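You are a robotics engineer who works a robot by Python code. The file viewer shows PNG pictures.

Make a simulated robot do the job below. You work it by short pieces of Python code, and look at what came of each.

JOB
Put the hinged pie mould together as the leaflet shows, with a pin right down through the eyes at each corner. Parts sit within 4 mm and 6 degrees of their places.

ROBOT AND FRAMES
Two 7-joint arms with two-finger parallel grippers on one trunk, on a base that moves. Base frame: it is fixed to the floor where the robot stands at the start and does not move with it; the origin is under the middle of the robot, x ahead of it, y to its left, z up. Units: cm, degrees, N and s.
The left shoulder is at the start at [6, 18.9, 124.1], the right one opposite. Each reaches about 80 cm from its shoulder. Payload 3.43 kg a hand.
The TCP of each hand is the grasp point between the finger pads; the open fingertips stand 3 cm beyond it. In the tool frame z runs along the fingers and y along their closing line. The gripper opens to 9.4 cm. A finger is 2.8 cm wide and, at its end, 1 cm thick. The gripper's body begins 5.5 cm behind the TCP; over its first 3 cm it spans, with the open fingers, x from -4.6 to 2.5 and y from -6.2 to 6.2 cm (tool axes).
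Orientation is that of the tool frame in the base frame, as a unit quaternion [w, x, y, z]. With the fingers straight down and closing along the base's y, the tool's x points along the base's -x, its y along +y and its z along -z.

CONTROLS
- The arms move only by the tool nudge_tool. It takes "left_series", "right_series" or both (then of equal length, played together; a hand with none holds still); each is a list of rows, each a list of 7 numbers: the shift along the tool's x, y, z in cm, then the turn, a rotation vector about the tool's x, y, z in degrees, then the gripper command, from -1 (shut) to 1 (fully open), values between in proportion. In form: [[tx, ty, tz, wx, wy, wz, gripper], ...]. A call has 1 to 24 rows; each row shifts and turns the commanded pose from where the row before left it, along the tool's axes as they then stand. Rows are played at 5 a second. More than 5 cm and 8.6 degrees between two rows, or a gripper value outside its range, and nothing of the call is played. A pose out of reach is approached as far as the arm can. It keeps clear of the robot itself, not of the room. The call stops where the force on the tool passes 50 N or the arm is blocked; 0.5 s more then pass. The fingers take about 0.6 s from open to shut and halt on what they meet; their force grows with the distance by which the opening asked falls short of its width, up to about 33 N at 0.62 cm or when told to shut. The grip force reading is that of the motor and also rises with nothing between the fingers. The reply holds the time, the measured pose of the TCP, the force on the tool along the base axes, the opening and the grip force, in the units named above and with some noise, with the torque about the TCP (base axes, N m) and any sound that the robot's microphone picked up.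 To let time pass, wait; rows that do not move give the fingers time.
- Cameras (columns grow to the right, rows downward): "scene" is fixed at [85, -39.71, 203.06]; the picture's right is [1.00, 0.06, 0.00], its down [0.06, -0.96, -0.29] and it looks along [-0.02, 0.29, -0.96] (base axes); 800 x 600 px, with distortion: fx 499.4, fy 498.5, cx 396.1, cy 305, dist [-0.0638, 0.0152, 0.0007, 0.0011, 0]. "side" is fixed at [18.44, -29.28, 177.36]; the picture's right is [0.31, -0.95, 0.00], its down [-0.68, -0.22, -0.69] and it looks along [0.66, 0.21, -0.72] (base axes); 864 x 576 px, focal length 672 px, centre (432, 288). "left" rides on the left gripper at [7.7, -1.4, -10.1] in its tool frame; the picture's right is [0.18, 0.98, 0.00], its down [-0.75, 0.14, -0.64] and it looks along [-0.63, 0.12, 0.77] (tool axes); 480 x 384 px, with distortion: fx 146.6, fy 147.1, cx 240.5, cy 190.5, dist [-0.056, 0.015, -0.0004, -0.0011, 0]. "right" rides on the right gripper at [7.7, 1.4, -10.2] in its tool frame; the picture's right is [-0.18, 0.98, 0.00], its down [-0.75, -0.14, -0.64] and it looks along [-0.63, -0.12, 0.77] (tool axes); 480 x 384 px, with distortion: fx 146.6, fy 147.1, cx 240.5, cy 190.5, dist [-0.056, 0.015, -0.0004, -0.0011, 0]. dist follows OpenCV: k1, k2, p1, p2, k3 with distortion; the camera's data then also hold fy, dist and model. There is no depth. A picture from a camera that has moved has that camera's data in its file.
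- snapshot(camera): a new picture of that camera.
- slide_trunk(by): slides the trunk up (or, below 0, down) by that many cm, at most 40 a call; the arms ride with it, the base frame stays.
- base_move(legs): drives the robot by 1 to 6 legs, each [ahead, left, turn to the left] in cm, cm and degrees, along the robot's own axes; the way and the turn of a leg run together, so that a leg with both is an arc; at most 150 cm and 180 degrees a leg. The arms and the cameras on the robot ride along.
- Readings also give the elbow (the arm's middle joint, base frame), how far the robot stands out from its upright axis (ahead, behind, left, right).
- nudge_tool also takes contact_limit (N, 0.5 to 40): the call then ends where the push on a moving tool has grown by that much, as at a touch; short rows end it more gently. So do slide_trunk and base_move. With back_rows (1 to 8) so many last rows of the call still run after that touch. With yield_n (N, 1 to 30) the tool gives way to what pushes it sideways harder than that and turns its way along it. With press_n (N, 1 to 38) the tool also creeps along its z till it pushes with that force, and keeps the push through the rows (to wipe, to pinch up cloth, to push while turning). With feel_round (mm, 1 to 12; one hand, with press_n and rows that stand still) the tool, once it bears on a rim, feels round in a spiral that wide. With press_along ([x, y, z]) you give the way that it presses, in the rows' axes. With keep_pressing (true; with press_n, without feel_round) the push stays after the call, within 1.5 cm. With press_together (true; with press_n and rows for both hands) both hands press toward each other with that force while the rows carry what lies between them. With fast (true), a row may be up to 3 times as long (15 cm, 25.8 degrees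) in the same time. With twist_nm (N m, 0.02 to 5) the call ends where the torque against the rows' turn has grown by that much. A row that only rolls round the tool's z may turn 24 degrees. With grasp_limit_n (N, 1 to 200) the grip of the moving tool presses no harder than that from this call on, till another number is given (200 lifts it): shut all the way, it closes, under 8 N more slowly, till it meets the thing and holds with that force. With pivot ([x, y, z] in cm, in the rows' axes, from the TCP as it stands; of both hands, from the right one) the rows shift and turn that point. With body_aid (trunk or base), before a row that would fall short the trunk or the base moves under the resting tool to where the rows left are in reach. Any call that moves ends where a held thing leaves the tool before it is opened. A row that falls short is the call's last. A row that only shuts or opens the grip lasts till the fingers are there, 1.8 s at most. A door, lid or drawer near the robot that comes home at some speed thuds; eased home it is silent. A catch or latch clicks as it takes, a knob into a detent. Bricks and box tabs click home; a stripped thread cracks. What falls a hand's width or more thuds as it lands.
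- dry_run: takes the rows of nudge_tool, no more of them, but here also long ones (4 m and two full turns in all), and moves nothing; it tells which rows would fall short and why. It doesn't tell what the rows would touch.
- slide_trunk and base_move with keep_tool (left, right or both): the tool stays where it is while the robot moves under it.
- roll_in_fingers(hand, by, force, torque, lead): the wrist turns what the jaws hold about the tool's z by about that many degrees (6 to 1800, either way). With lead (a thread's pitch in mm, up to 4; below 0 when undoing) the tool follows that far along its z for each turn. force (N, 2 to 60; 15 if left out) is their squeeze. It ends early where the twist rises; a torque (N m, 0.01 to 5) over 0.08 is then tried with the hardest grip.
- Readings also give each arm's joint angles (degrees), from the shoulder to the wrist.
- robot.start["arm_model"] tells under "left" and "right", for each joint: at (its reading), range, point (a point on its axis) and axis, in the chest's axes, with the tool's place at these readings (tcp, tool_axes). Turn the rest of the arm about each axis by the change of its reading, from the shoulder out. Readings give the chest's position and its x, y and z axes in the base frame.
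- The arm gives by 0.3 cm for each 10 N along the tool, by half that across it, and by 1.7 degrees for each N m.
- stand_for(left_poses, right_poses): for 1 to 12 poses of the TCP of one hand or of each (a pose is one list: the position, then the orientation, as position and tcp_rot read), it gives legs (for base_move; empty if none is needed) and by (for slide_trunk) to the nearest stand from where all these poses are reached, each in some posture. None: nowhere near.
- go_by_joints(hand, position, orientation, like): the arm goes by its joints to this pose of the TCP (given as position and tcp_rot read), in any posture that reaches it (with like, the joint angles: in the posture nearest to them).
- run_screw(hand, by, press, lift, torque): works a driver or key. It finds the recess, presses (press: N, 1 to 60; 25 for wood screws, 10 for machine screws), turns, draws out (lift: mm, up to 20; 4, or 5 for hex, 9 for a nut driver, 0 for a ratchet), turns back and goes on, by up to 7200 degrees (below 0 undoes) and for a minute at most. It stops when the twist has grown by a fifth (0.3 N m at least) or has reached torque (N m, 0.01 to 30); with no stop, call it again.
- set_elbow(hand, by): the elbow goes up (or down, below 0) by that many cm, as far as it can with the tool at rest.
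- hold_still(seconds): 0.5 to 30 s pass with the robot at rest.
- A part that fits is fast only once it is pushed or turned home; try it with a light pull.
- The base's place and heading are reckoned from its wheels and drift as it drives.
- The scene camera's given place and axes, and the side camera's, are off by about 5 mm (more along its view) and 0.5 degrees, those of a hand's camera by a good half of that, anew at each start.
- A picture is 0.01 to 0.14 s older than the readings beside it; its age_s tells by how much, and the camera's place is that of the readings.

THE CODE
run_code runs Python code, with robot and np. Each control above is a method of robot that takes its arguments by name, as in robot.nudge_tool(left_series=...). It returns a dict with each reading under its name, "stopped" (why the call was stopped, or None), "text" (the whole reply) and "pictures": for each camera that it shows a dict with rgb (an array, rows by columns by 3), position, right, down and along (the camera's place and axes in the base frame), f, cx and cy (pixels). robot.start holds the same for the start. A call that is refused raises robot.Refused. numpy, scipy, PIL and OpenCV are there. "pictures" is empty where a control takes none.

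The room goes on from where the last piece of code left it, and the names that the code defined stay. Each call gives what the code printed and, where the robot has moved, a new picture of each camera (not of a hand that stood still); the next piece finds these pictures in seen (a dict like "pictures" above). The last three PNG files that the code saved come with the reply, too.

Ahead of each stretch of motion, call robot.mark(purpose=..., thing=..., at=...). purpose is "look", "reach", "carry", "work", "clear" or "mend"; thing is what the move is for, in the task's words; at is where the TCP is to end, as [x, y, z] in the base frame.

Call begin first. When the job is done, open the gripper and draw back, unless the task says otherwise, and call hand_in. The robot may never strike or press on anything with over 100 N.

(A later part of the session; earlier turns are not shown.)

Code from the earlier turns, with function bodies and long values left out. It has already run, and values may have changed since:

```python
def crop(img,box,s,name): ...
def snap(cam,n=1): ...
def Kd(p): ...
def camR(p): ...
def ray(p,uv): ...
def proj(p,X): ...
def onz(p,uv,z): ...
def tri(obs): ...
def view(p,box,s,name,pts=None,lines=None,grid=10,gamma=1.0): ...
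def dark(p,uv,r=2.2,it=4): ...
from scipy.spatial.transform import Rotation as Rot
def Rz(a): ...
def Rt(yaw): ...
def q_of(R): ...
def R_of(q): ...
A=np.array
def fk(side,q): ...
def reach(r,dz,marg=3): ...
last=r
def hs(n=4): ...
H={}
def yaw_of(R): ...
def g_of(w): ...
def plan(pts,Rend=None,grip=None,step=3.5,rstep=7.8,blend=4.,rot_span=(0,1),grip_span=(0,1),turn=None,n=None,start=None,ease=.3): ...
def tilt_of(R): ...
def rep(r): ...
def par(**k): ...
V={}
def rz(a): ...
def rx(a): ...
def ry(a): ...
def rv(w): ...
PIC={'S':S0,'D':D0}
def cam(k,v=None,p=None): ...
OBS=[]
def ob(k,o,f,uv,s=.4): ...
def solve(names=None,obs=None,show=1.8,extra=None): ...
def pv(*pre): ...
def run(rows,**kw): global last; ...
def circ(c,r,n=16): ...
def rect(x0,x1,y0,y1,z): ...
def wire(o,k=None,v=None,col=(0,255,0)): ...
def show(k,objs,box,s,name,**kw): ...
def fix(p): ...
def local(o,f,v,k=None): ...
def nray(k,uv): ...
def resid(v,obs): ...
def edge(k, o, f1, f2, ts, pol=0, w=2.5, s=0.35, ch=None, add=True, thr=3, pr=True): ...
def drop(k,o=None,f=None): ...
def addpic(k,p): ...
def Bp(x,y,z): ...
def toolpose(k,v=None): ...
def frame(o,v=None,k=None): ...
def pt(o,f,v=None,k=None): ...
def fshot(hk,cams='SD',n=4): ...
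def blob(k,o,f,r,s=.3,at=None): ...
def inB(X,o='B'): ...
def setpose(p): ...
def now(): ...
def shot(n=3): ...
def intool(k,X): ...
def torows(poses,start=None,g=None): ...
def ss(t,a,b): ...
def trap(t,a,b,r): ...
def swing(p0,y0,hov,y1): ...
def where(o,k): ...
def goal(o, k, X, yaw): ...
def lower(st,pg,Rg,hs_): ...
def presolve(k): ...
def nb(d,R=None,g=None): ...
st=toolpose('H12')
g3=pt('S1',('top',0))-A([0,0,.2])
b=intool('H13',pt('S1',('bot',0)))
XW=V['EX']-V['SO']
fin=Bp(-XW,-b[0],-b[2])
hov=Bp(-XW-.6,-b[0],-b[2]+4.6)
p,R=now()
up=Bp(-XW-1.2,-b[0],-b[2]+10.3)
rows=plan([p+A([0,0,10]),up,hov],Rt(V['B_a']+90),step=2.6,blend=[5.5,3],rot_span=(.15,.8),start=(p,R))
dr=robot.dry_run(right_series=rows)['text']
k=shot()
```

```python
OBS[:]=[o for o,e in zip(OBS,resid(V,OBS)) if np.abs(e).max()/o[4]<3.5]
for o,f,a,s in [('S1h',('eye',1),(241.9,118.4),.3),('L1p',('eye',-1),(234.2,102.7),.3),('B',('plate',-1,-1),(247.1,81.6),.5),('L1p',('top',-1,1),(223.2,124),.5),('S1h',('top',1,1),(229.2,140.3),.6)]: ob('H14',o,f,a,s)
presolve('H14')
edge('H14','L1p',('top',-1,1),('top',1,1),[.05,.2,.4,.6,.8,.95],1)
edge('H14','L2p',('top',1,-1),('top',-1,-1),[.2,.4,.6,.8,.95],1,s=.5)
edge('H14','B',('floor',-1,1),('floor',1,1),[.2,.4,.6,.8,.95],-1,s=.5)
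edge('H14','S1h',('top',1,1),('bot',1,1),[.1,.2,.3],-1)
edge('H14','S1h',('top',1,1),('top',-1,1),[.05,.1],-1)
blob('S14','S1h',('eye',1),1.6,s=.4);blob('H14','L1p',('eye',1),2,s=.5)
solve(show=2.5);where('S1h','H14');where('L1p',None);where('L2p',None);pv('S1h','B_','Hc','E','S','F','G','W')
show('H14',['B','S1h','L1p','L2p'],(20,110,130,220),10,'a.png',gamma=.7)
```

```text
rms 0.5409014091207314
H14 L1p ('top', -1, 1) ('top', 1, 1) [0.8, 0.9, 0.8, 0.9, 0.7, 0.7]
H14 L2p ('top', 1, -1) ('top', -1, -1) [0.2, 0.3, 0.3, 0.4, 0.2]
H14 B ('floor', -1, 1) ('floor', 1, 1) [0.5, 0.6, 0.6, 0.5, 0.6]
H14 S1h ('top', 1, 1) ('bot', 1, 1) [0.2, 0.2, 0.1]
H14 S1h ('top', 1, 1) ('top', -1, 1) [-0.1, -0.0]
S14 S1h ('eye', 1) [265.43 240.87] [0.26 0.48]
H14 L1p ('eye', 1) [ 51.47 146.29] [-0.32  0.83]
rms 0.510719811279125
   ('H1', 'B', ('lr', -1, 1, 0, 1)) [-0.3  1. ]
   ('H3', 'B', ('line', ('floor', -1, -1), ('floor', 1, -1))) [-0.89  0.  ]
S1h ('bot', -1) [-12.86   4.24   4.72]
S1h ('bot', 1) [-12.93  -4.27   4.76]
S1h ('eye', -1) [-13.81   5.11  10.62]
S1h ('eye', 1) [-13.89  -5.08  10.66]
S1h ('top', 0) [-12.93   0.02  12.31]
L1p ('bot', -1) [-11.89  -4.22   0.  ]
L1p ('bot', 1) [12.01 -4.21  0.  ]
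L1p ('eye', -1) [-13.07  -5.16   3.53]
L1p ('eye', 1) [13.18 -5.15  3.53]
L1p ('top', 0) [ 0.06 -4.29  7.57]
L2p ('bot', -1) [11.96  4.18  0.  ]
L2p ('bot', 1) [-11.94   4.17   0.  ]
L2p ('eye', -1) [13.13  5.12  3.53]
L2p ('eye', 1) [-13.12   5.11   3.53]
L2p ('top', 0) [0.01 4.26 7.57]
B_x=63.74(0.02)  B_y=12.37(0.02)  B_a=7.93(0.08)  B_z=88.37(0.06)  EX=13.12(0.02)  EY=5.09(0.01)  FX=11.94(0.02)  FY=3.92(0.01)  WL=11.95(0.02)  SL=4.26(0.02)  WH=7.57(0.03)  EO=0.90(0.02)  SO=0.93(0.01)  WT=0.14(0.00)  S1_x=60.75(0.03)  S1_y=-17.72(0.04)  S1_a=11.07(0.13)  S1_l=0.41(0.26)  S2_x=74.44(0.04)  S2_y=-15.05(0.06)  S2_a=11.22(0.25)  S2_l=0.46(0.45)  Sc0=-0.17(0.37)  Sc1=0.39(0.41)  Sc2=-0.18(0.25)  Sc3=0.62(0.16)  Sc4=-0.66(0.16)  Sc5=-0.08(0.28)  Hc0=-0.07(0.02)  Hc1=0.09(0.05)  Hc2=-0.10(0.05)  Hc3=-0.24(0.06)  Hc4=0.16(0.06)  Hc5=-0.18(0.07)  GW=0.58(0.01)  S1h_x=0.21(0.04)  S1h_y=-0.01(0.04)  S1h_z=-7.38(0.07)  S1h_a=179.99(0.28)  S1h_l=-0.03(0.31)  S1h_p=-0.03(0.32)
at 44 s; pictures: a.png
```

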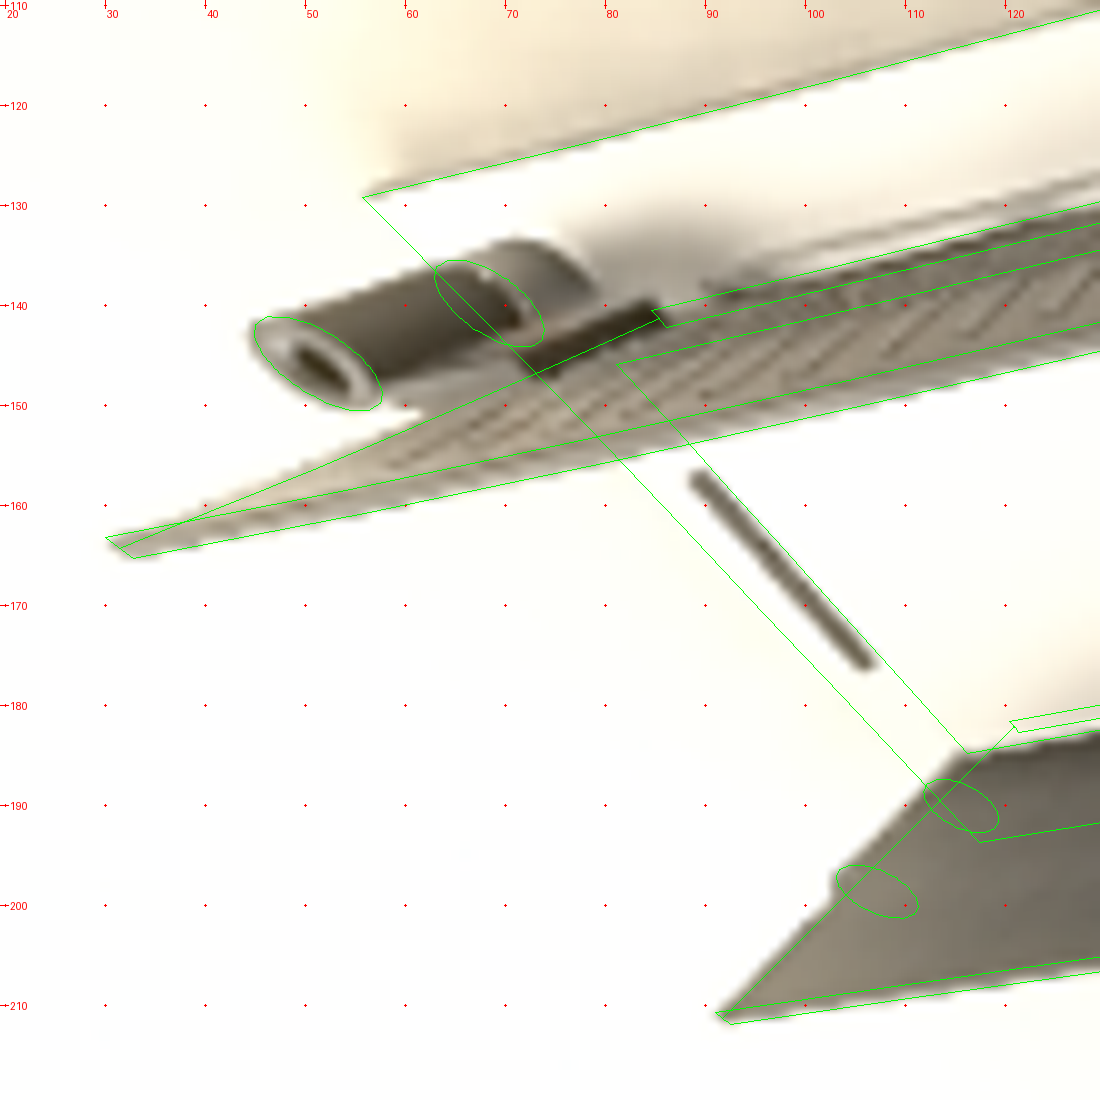

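```python
st=toolpose('H14');pg,Rg=goal('S1h','H14',(-12.23,-.01,0),-90);print(pg,yaw_of(Rg),tilt_of(Rg))
def lower(st,pg,Rg,hs_,nf=2):
    P_=[]
    for i,h in enumerate(hs_):
        f=min(1,(i+1)/nf);p=st[0]+(pg-st[0])*f;p[2]=pg[2]+h
        P_.append((p,st[1]@Rot.from_rotvec(f*Rot.from_matrix(st[1].T@Rg).as_rotvec()).as_matrix()))
    return torows(P_,st)
run(lower(st,pg,Rg,[4.4,3.95,3.5,3.05,2.6,2.15,1.8,1.6],5),contact_limit=3.5)
def reg_end(k,o,f_eye,near,far,sgn):
    # near: long wall next to the camera, far: the other; sgn: +1 if this end is at the near wall's -x
    ts=lambda a:[t if sgn>0 else 1-t for t in a]
    edge(k,near,('top',-1,1),('top',1,1),ts([.05,.2,.4,.6,.8]),1)
    edge(k,far,('top',1,-1),('top',-1,-1),ts([.3,.5,.7,.9]),1,s=.5)
    edge(k,'B',('floor',-1,1),('floor',1,1),ts([.2,.4,.6,.8,.95]),-1,s=.5)
    edge(k,near,('top',-sgn,1),('bot',-sgn,1),[.1,.25,.4],sgn)
k=shot();fshot(k,'S')
reg_end(k,'S1h',1,'L1p','L2p',1)
blob('S'+k[1:],'S1h',('eye',1),1.6,s=.4);blob(k,'L1p',('eye',1),2,s=.5)
solve(show=2.5);where('S1h',k)
show(k,['B','S1h','L1p','L2p'],(190,70,280,180),11,'a.png',gamma=.7)
view(PIC[k],(190,70,280,180),11,'b.png',gamma=.6)
```

```text
[51.64 10.46 95.75] 97.9396355850713 [0.02 0.03]
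t 45.7 pos [51.38, 10.73, 99.27] yaw 98.03 tilt [0.15 0.17] F [-0.1, 0.0, -1.0] T [0.05, 0.01, -0.02] open 0.68 gf 33.2 stopped stopped in row 4 (right hand): the force on the tool changed by as much as was asked; the commanded pose now lies on the row's line, as far along as the tool got
   q [18.4, 31.6, 45.4, 111.9, -0.4, -9.3, -46.4] chest [16.66, -7.11, 133.37] [16.45, -6.97, 69.6]
   >> right joints allow a turn about the tool's z of: [210.0, -290.0]
   >> stopped in row 4 (right hand): the force on the tool changed by as much as was asked; the commanded pose now lies on the row's line, as far along as the tool got
H15 tcp [51.4  10.72 99.25] yaw 98.01 tilt [0.2  0.26] read-cam [-0.05  0.02  0.04]
H15 L1p ('top', -1, 1) ('top', 1, 1) [0.8, 0.7, 0.6, 0.4, 0.4]
H15 L2p ('top', 1, -1) ('top', -1, -1) [-0.1, -0.2, -0.1, -0.2]
H15 B ('floor', -1, 1) ('floor', 1, 1) [0.4, 0.3, 0.4, 0.3, 0.1]
H15 L1p ('top', -1, 1) ('bot', -1, 1) [0.7, 0.6, 0.5]
S15 S1h ('eye', 1) [269.2  241.81] [0.24 0.18]
H15 L1p ('eye', 1) [ 40.96 145.38] [0.99 0.19]
rms 0.5029692570561191
   ('H1', 'B', ('lr', -1, 1, 0, 1)) [-0.29  1.  ]
   ('H3', 'B', ('line', ('floor', -1, -1), ('floor', 1, -1))) [-0.89  0.  ]
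S1h ('bot', -1) [-12.38   4.51   3.52]
S1h ('bot', 1) [-12.37  -4.     3.49]
S1h ('eye', -1) [-13.34   5.33   9.42]
S1h ('eye', 1) [-13.32  -4.86   9.39]
S1h ('top', 0) [-12.41   0.23  11.08]
at 46 s; pictures: scene, right, side, a.png, b.png
```

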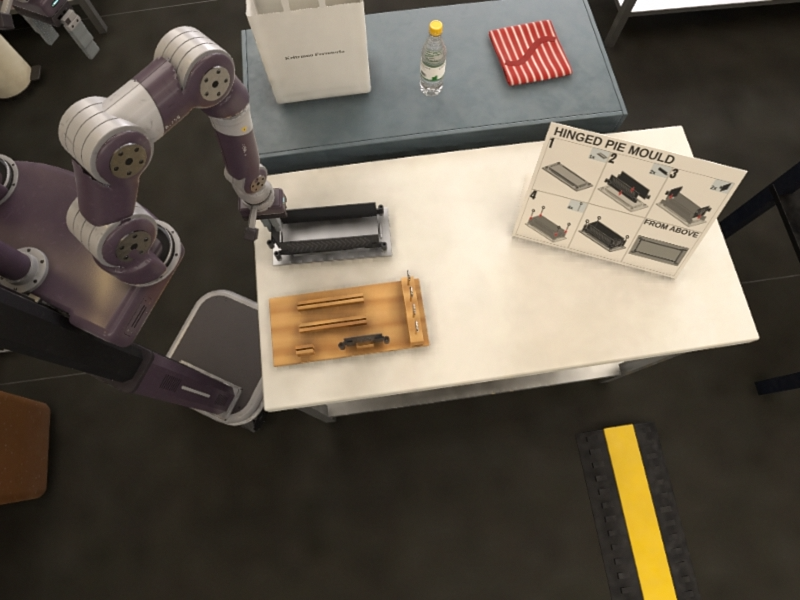

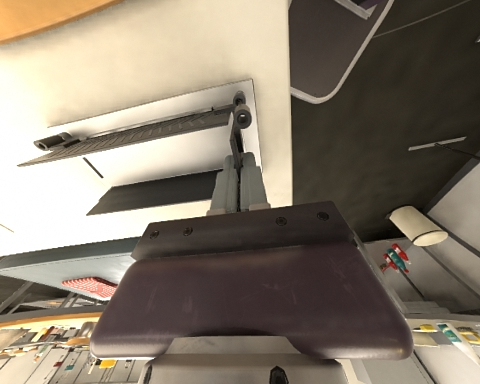

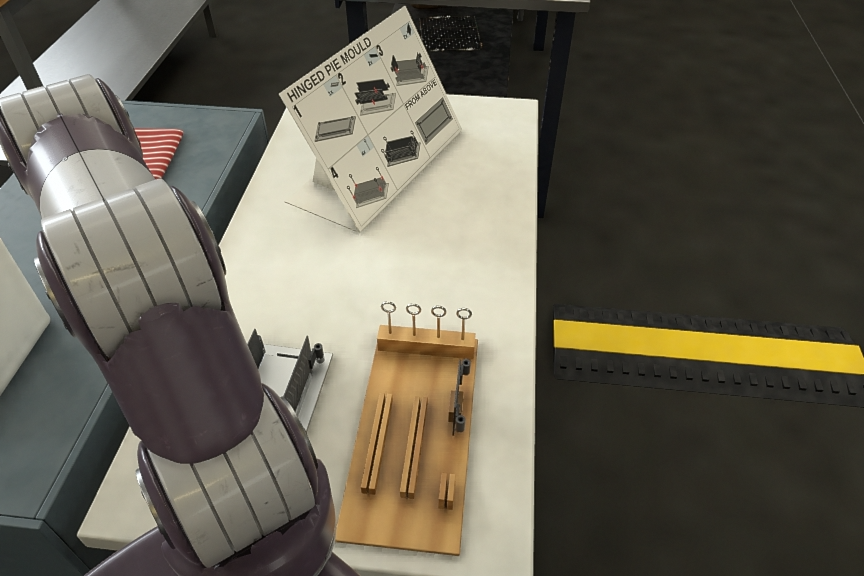

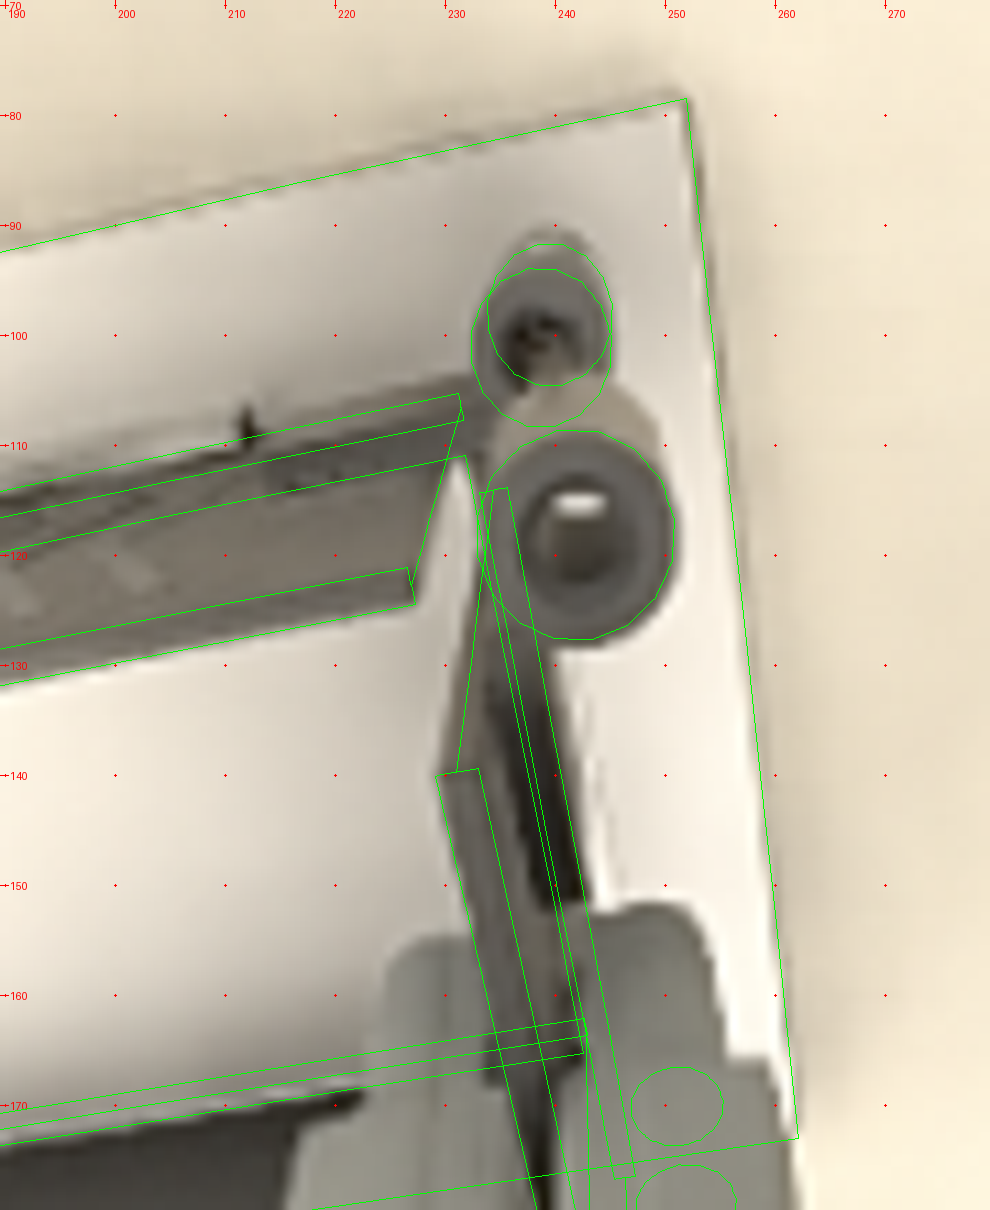

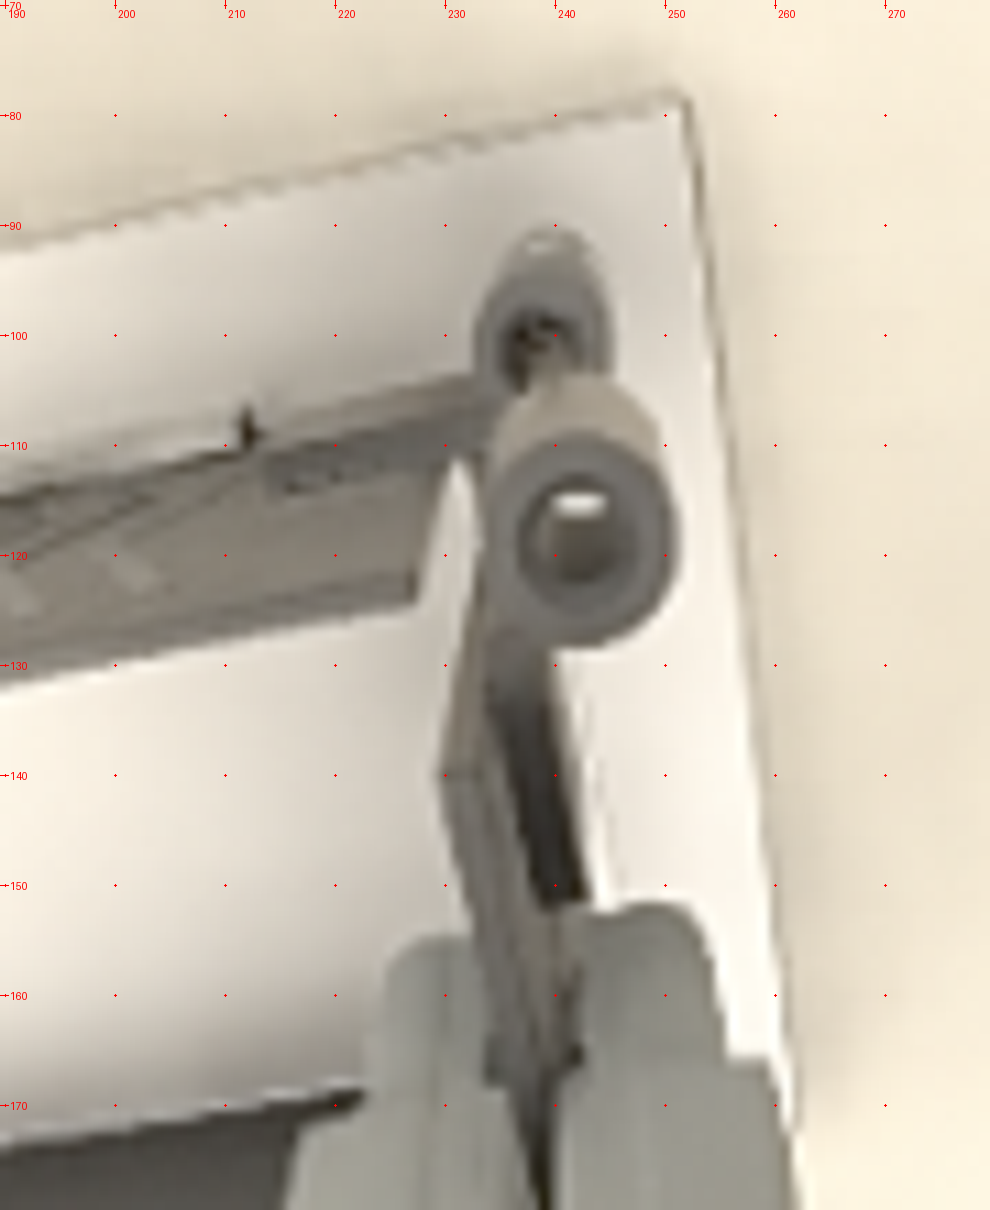

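```python
for o,f in [('L2p',('eye',-1)),('L1p',('eye',1)),('L1p',('eye',-1))]:
    q=proj(cam('S15'),pt(o,f));print(o,f,dark(PIC['S15'],q,1.6)-dark(PIC['S12'],q,1.6))
robot.mark(purpose='carry',thing='first end wall',at=[float(x) for x in pg])
run([nb((.06,-.13,.12)),nb((.07,-.12,0))])
k=shot();fshot(k,'S')
reg_end(k,'S1h',1,'L1p','L2p',1)
blob('S'+k[1:],'S1h',('eye',1),1.6,s=.4);blob(k,'L1p',('eye',1),2,s=.5)
solve(show=2.7);where('S1h',k)
show(k,['B','S1h','L1p','L2p'],(190,70,280,180),9,'a.png',gamma=.7)
```

```text
L2p ('eye', -1) [0.01 0.01]
L1p ('eye', 1) [0.01 0.02]
L1p ('eye', -1) [-0.04  0.03]
t 46.5 pos [51.46, 10.39, 99.47] yaw 98.03 tilt [0.15 0.17] F [-0.8, 0.0, -0.4] T [-0.03, 0.0, -0.03] open 0.68 gf 33.1 stopped None
   q [19.0, 31.3, 45.5, 112.3, -0.4, -9.4, -47.1] chest [16.66, -7.16, 133.38] [16.45, -6.97, 69.6]
   >> right joints allow a turn about the tool's z of: [220.0, -280.0]
H16 tcp [51.47 10.31 99.45] yaw 98.04 tilt [0.18 0.23] read-cam [-0.02  0.16  0.04]
H16 L1p ('top', -1, 1) ('top', 1, 1) [0.3, 0.3, 0.2, 0.2, 0.1]
H16 L2p ('top', 1, -1) ('top', -1, -1) [-0.7, -0.7, -0.7, -0.6]
H16 B ('floor', -1, 1) ('floor', 1, 1) [0.4, 0.2, -0.0, 0.1, -0.1]
H16 L1p ('top', -1, 1) ('bot', -1, 1) [0.7, 0.6, 0.5]
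S16 S1h ('eye', 1) [268.8  243.31] [-0.03  0.39]
H16 L1p ('eye', 1) [ 45.03 147.45] [-0.22 -0.13]
rms 0.5016857250144117
S1h ('bot', -1) [-12.38   4.12   3.71]
S1h ('bot', 1) [-12.36  -4.4    3.68]
S1h ('eye', -1) [-13.33   4.93   9.62]
S1h ('eye', 1) [-13.31  -5.26   9.59]
S1h ('top', 0) [-12.39  -0.17  11.27]
at 47 s; pictures: scene, right, side, a.png
```

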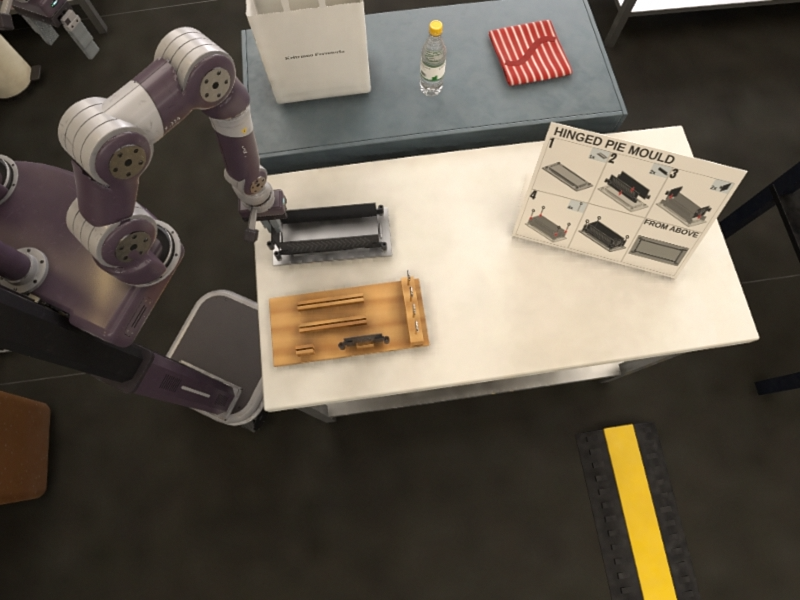

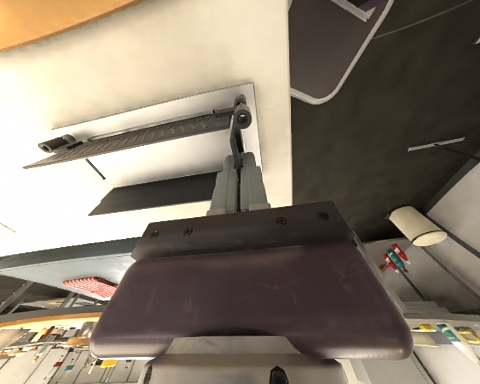

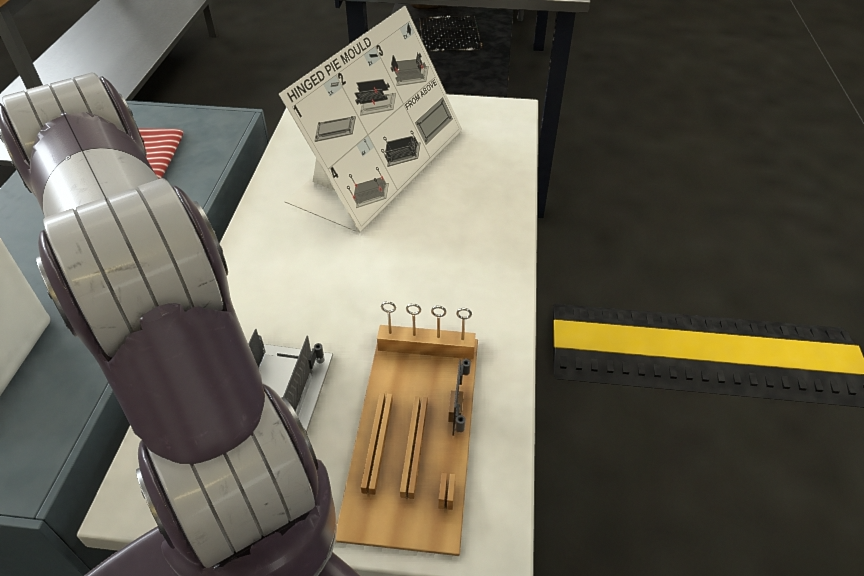

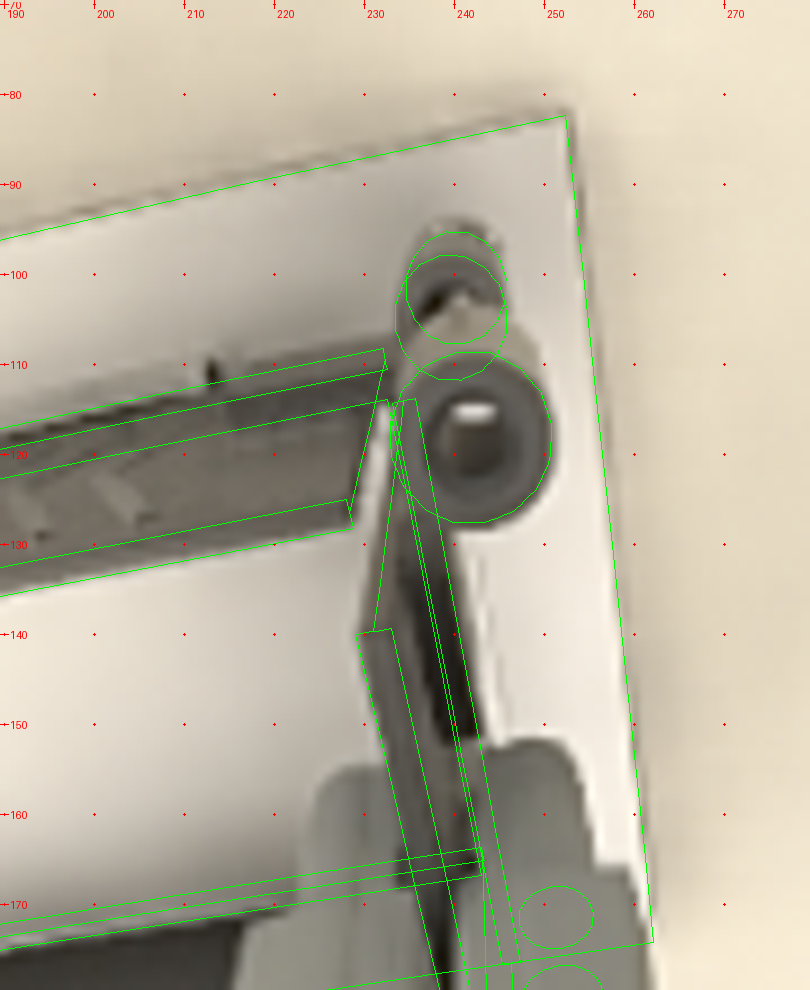

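```python
run([nb((.04,.09,-.08)),nb((.04,0,-.25))]+[nb((0,0,-.33))]*5+[nb((0,0,-.15))],contact_limit=3.5)
k=shot();fshot(k,'S')
reg_end(k,'S1h',1,'L1p','L2p',1)
blob('S'+k[1:],'S1h',('eye',1),1.6,s=.4);blob(k,'L1p',('eye',1),2,s=.5)
solve(show=2.7);where('S1h',k)
show(k,['B','S1h','L1p','L2p'],(190,70,280,180),9,'a.png',gamma=.7)
```

```text
t 47.7 pos [51.63, 10.42, 99.24] yaw 98.03 tilt [0.15 0.17] F [-0.1, -0.4, -0.6] T [0.0, 0.0, 0.01] open 0.68 gf 33.0 stopped stopped in row 3 (right hand): the force on the tool changed by as much as was asked; the commanded pose now lies on the row's line, as far along as the tool got
   q [19.0, 31.6, 45.4, 111.8, -0.5, -9.2, -47.0] chest [16.66, -7.14, 133.38] [16.45, -6.97, 69.6]
   >> right joints allow a turn about the tool's z of: [220.0, -280.0]
   >> stopped in row 3 (right hand): the force on the tool changed by as much as was asked; the commanded pose now lies on the row's line, as far along as the tool got
H17 tcp [51.65 10.41 99.26] yaw 98.02 tilt [0.18 0.24] read-cam [-0.05  0.03 -0.04]
H17 L1p ('top', -1, 1) ('top', 1, 1) [-0.7, -0.8, -0.8, -0.8, -0.6]
H17 L2p ('top', 1, -1) ('top', -1, -1) [-0.4, -0.4, -0.4, -0.4]
H17 B ('floor', -1, 1) ('floor', 1, 1) [-0.2, -0.3, -0.4, -0.3, -0.5]
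H17 L1p ('top', -1, 1) ('bot', -1, 1) [-0.5, -0.5, -0.5]
S17 S1h ('eye', 1) [270.06 242.62] [ 0.19 -0.34]
H17 L1p ('eye', 1) [ 44.06 147.06] [-0.27 -0.35]
rms 0.49345165813807773
S1h ('bot', -1) [-12.22   4.27   3.54]
S1h ('bot', 1) [-12.2   -4.25   3.5 ]
S1h ('eye', -1) [-13.17   5.08   9.44]
S1h ('eye', 1) [-13.15  -5.11   9.41]
S1h ('top', 0) [-12.23  -0.02  11.09]
at 48 s; pictures: scene, side, a.png
```

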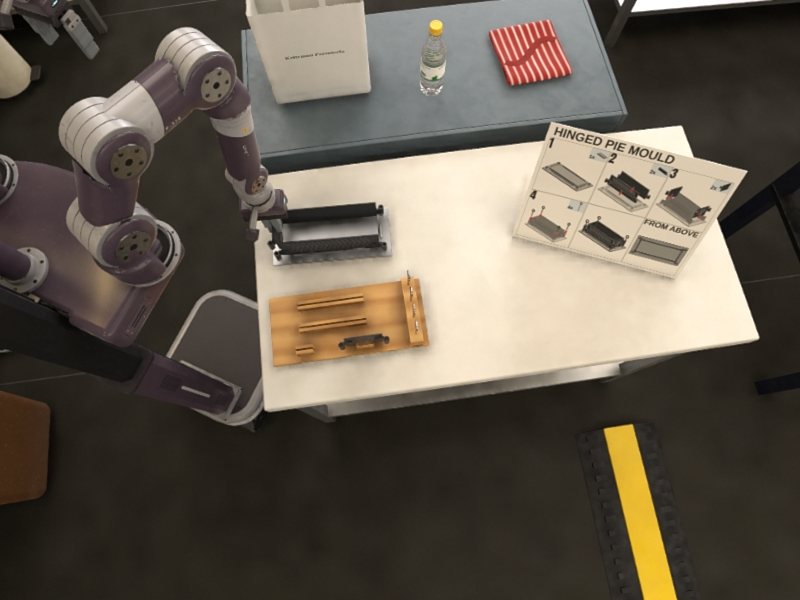

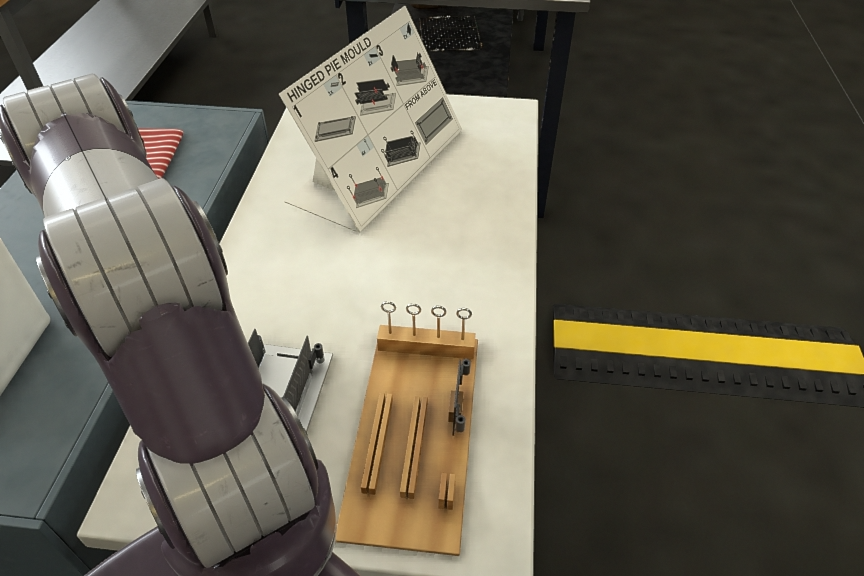

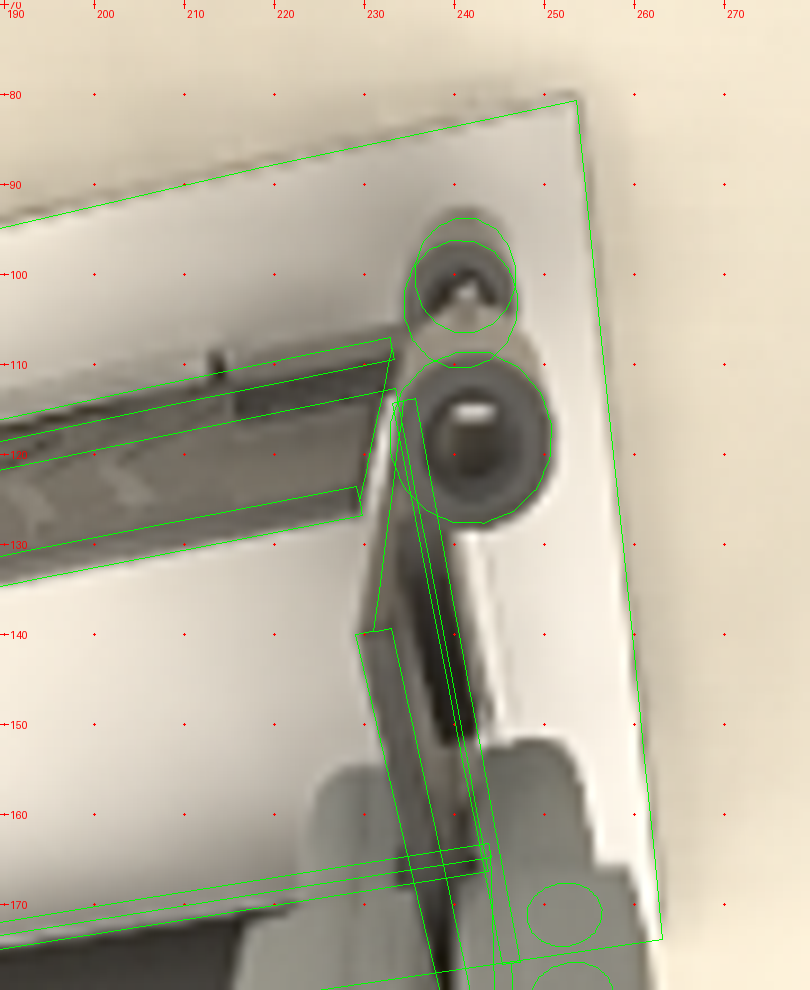

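```python
for k,uv in [('H15',(231,111)),('H14',(230,111))]:
    for z in (3.3,3.5): print(k,z,inB(onz(cam(k),uv,V['B_z']+z)))
X,e=tri([(cam('H3'),A((143.3,30.5))),(cam('H2'),A((164.3,22.3))),(cam('H1'),A((124,74.8)))]);print(inB(X,'L2'),e)
for z in (3.3,3.5):
    print(z,[inB(onz(cam('H3'),uv,V['K_z']+z),'L2') for uv in [(123.7,22.5),(130,35.5),(120,26),(125,34)]])
    print(z,[inB(onz(cam('H1'),uv,V['K_z']+z),'L2') for uv in [(115.5,81.5),(113.2,81.7)]])
print([inB(onz(cam('H13'),uv,V['K_z']+5.8),'S2') for uv in [(208,20),(216,20),(219.5,20)]])
print([inB(onz(cam('H12'),uv,V['K_z']+5.8),'S2') for uv in [(219,11.5),(225,10.5)]])
view(H[15],(200,95,250,135),22,'a.png',gamma=.6)
view(H[3],(95,0,165,50),18,'b.png',gamma=.5)
view(H[13],(190,0,250,75),14,'c.png',gamma=.6)
```

```text
H15 3.3 [-12.05  -4.34   3.3 ]
H15 3.5 [-12.07  -4.38   3.5 ]
H14 3.3 [-12.38  -4.4    3.3 ]
H14 3.5 [-12.4   -4.44   3.5 ]
[-12.68  -0.11   1.3 ] [array([0.2, 0.1]), array([0.1, 0.1]), array([-0.2, -0.1])]
3.3 [array([-12.75,  -0.29,   3.31]), array([-12.17,  -0.28,   3.3 ]), array([-12.66,  -0.64,   3.31]), array([-12.29,  -0.57,   3.31])]
3.3 [array([-11.93,  -0.36,   3.31]), array([-11.89,  -0.71,   3.31])]
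3.5 [array([-12.7 ,  -0.18,   3.5 ]), array([-12.13,  -0.18,   3.5 ]), array([-12.61,  -0.53,   3.51]), array([-12.25,  -0.46,   3.51])]
3.5 [array([-11.95,  -0.22,   3.5 ]), array([-11.91,  -0.56,   3.51])]
[array([-3.54,  0.02,  5.8 ]), array([-3.61, -0.41,  5.8 ]), array([-3.65, -0.6 ,  5.8 ])]
[array([-2.46, -0.14,  5.8 ]), array([-2.5, -0.6,  5.8])]
at 48 s; pictures: a.png, b.png, c.png
```

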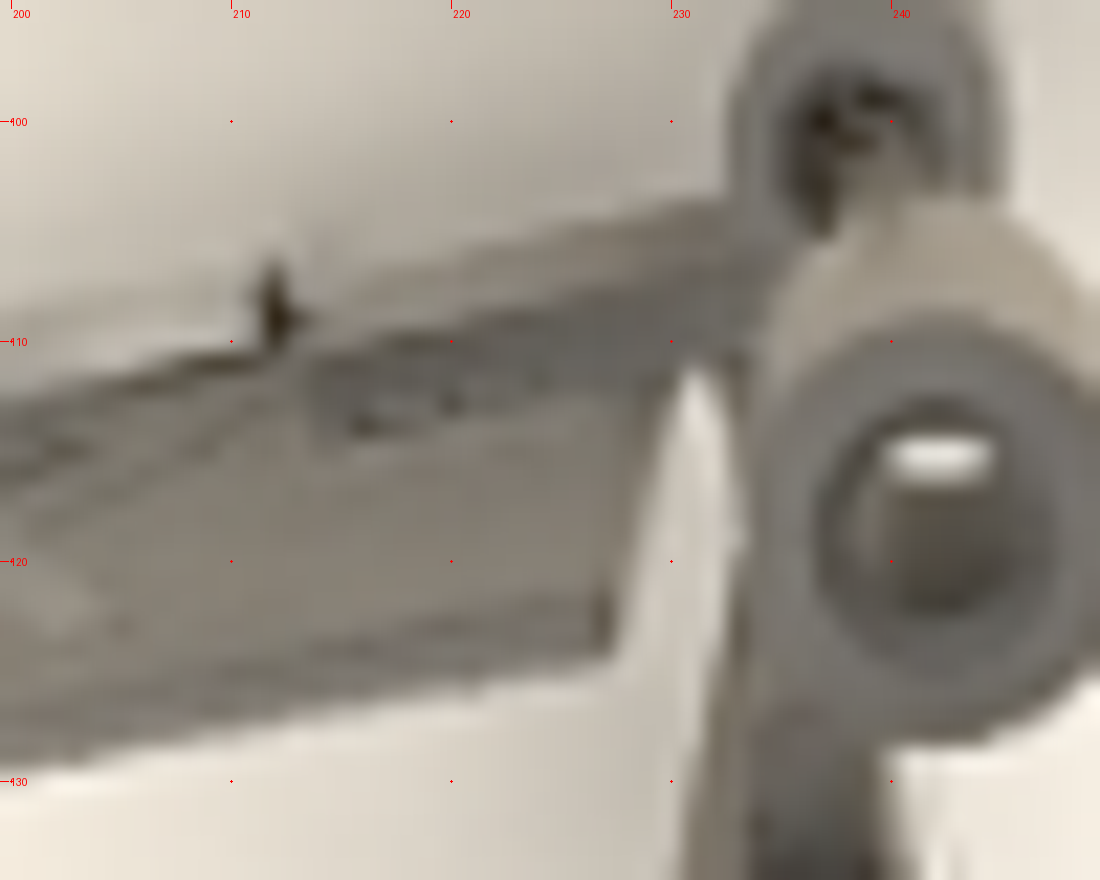

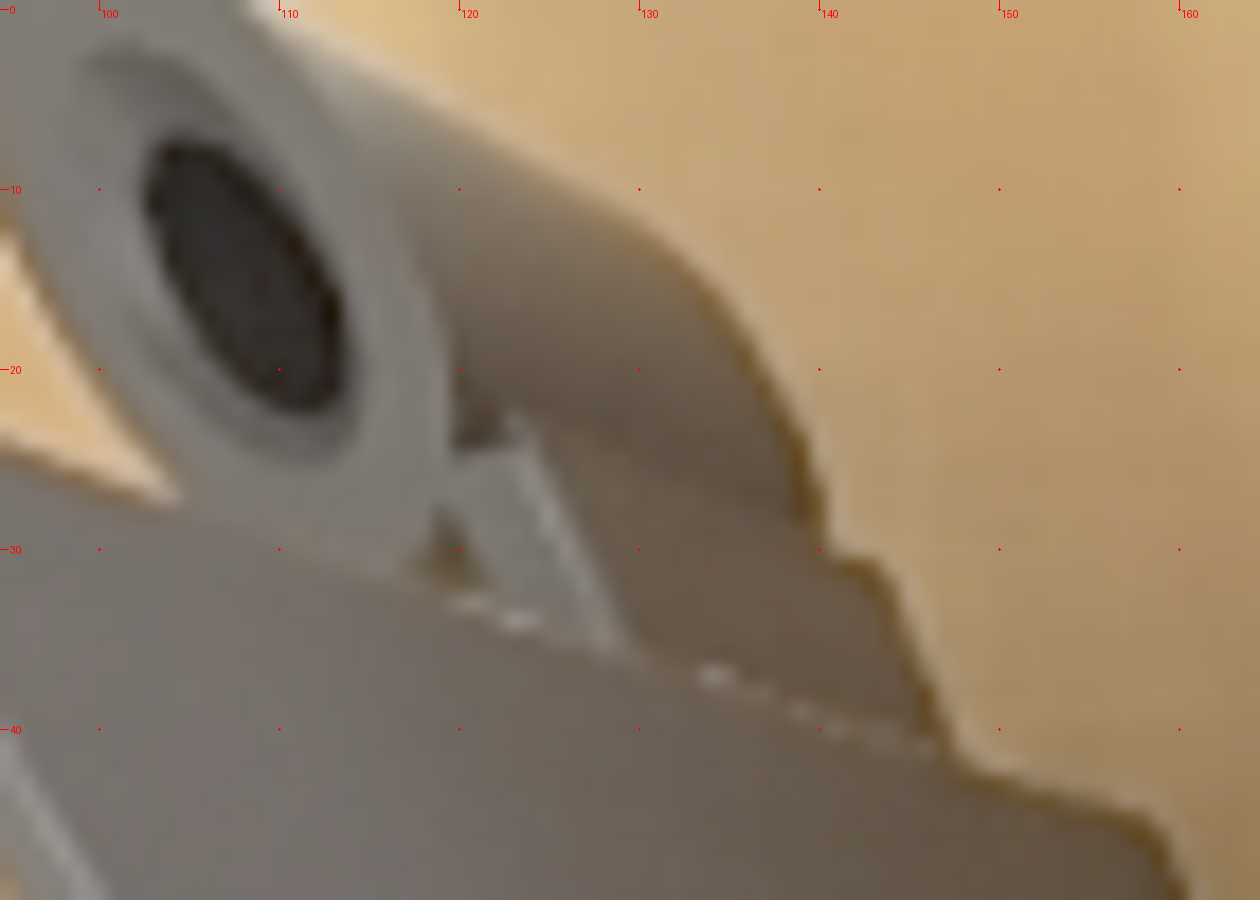

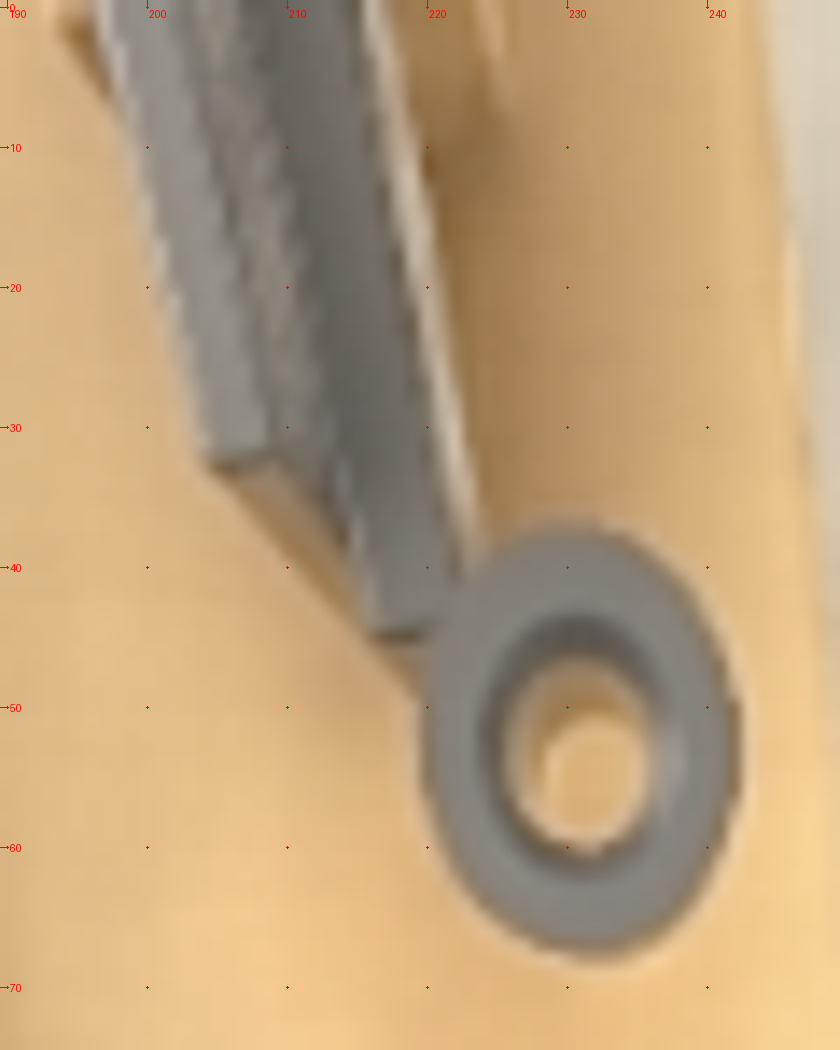

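```python
run([nb((0,0,-.1)),nb((0,0,-.1)),nb((0,0,0)),nb((0,0,0))])
k=shot();where('S1h',k)
print('torque in plate axes',rz(V['B_a']).T@A(last['right_wrist_torque']))
```

```text
t 48.5 pos [51.66, 10.38, 99.22] yaw 98.19 tilt [0.2  0.58] F [0.4, 0.6, 2.3] T [0.18, 0.01, 0.01] open 0.68 gf 32.6 stopped None
   q [19.3, 31.7, 45.5, 111.8, -1.3, -9.6, -46.4] chest [16.63, -7.18, 133.39] [16.45, -6.97, 69.6]
   >> right_mean force: [-0.25, 0.0, 2.6]
   >> right joints allow a turn about the tool's z of: [220.0, -280.0]
H18 tcp [51.62 10.4  99.25] yaw 98.13 tilt [0.24 0.57] read-cam [ 0.09 -0.04 -0.07]
S1h ('bot', -1) [-12.23   4.26   3.53]
S1h ('bot', 1) [-12.21  -4.26   3.46]
S1h ('eye', -1) [-13.2    5.04   9.44]
S1h ('eye', 1) [-13.16  -5.15   9.35]
S1h ('top', 0) [-12.26  -0.06  11.07]
torque in plate axes [ 0.18 -0.01  0.01]
at 49 s; pictures: scene, side
```

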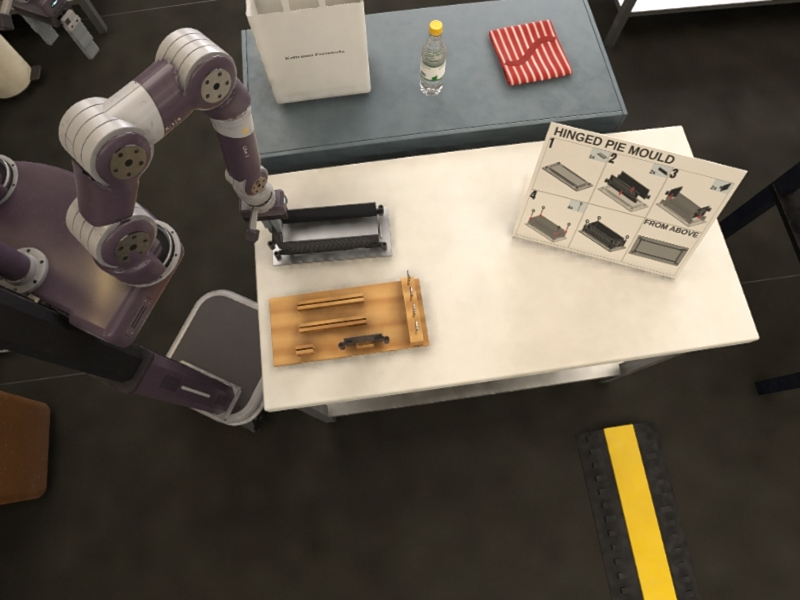

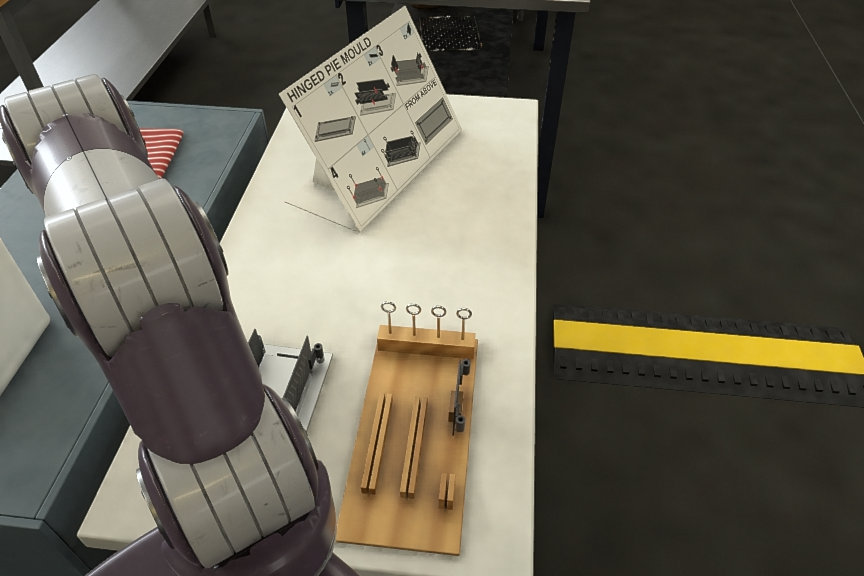

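```python
t17,R17=toolpose('H17');st=(t17-A([0,0,.2]),R17)
def wallposes(o,k,spec,yaw):
    # spec rows: x,y,z of the wall's bottom middle (plate frame), tilt about the plate's x
    tw,Rw=frame(o,None,k);t,R=toolpose(k);out=[]
    for x,y,z,a in spec:
        Q=rz(V['B_a'])@rx(a)@rz(yaw)@Rw.T;out.append((Bp(x,y,z)+Q@(t-tw),Q@R))
    return out
x=-12.22
spec=[(x,0,3.55,1.0),(x,-.03,3.48,1.8),(x,-.12,3.47,1.8),(x,-.12,3.4,1.8),(x,-.12,3.15,1.6),(x,-.1,2.85,.9),(x,-.07,2.5,.3),(x,-.06,2.15,0),(x,-.06,1.8,0),(x,-.06,1.6,0)]
rows=torows(wallposes('S1h','H17',spec,-90),st);print(A(rows))
run(rows,contact_limit=6)
k=shot();fshot(k,'S')
reg_end(k,'S1h',1,'L1p','L2p',1)
blob('S'+k[1:],'S1h',('eye',1),1.6,s=.4);blob(k,'L1p',('eye',1),2,s=.5)
solve(show=2.7);where('S1h',k)
show(k,['B','S1h','L1p','L2p'],(190,70,280,180),9,'a.png',gamma=.7)
```

```text
[[ 0.11 -0.01 -0.23 -0.18 -0.78  0.1  -1.  ]
 [ 0.13  0.    0.07  0.   -0.8   0.   -1.  ]
 [ 0.09  0.    0.01  0.    0.    0.   -1.  ]
 [ 0.    0.    0.07  0.    0.    0.   -1.  ]
 [-0.02  0.    0.25 -0.    0.2  -0.   -1.  ]
 [-0.1   0.    0.3  -0.    0.7  -0.   -1.  ]
 [-0.1   0.    0.35 -0.    0.6  -0.   -1.  ]
 [-0.05  0.    0.35 -0.    0.3  -0.   -1.  ]
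 [ 0.    0.    0.35  0.    0.    0.   -1.  ]
 [ 0.    0.    0.2   0.    0.    0.   -1.  ]]
t 51.7 pos [51.55, 10.15, 97.42] yaw 98.03 tilt [-0.09  0.08] F [0.0, 0.3, 0.0] T [0.04, 0.01, -0.01] open 0.68 gf 32.6 stopped None
   q [19.4, 35.0, 46.9, 108.6, -0.8, -10.6, -47.0] chest [16.65, -7.15, 133.38] [16.45, -6.97, 69.6]
   >> right joints allow a turn about the tool's z of: [220.0, -280.0]
H19 tcp [51.54 10.19 97.42] yaw 98.01 tilt [-0.07  0.12] read-cam [ 0.02 -0.09  0.01]
H19 L1p ('top', -1, 1) ('top', 1, 1) [-0.5, -0.4, -0.3, -0.2, -0.2]
H19 L2p ('top', 1, -1) ('top', -1, -1) [-0.0, -0.0, 0.2, -0.0]
H19 B ('floor', -1, 1) ('floor', 1, 1) [-0.2, -0.0, -0.1, -0.2, -0.1]
H19 L1p ('top', -1, 1) ('bot', -1, 1) [0.8, 0.7, 0.7]
S19 S1h ('eye', 1) [271.75 247.06] [0.55 0.11]
H19 L1p ('eye', 1) [ 27.53 155.41] [ 0.5 -0.3]
rms 0.48682830543373357
S1h ('bot', -1) [-12.3    4.04   1.65]
S1h ('bot', 1) [-12.29  -4.48   1.63]
S1h ('eye', -1) [-13.22   4.86   7.56]
S1h ('eye', 1) [-13.21  -5.33   7.54]
S1h ('top', 0) [-12.29  -0.23   9.21]
at 52 s; pictures: scene, right, side, a.png
```

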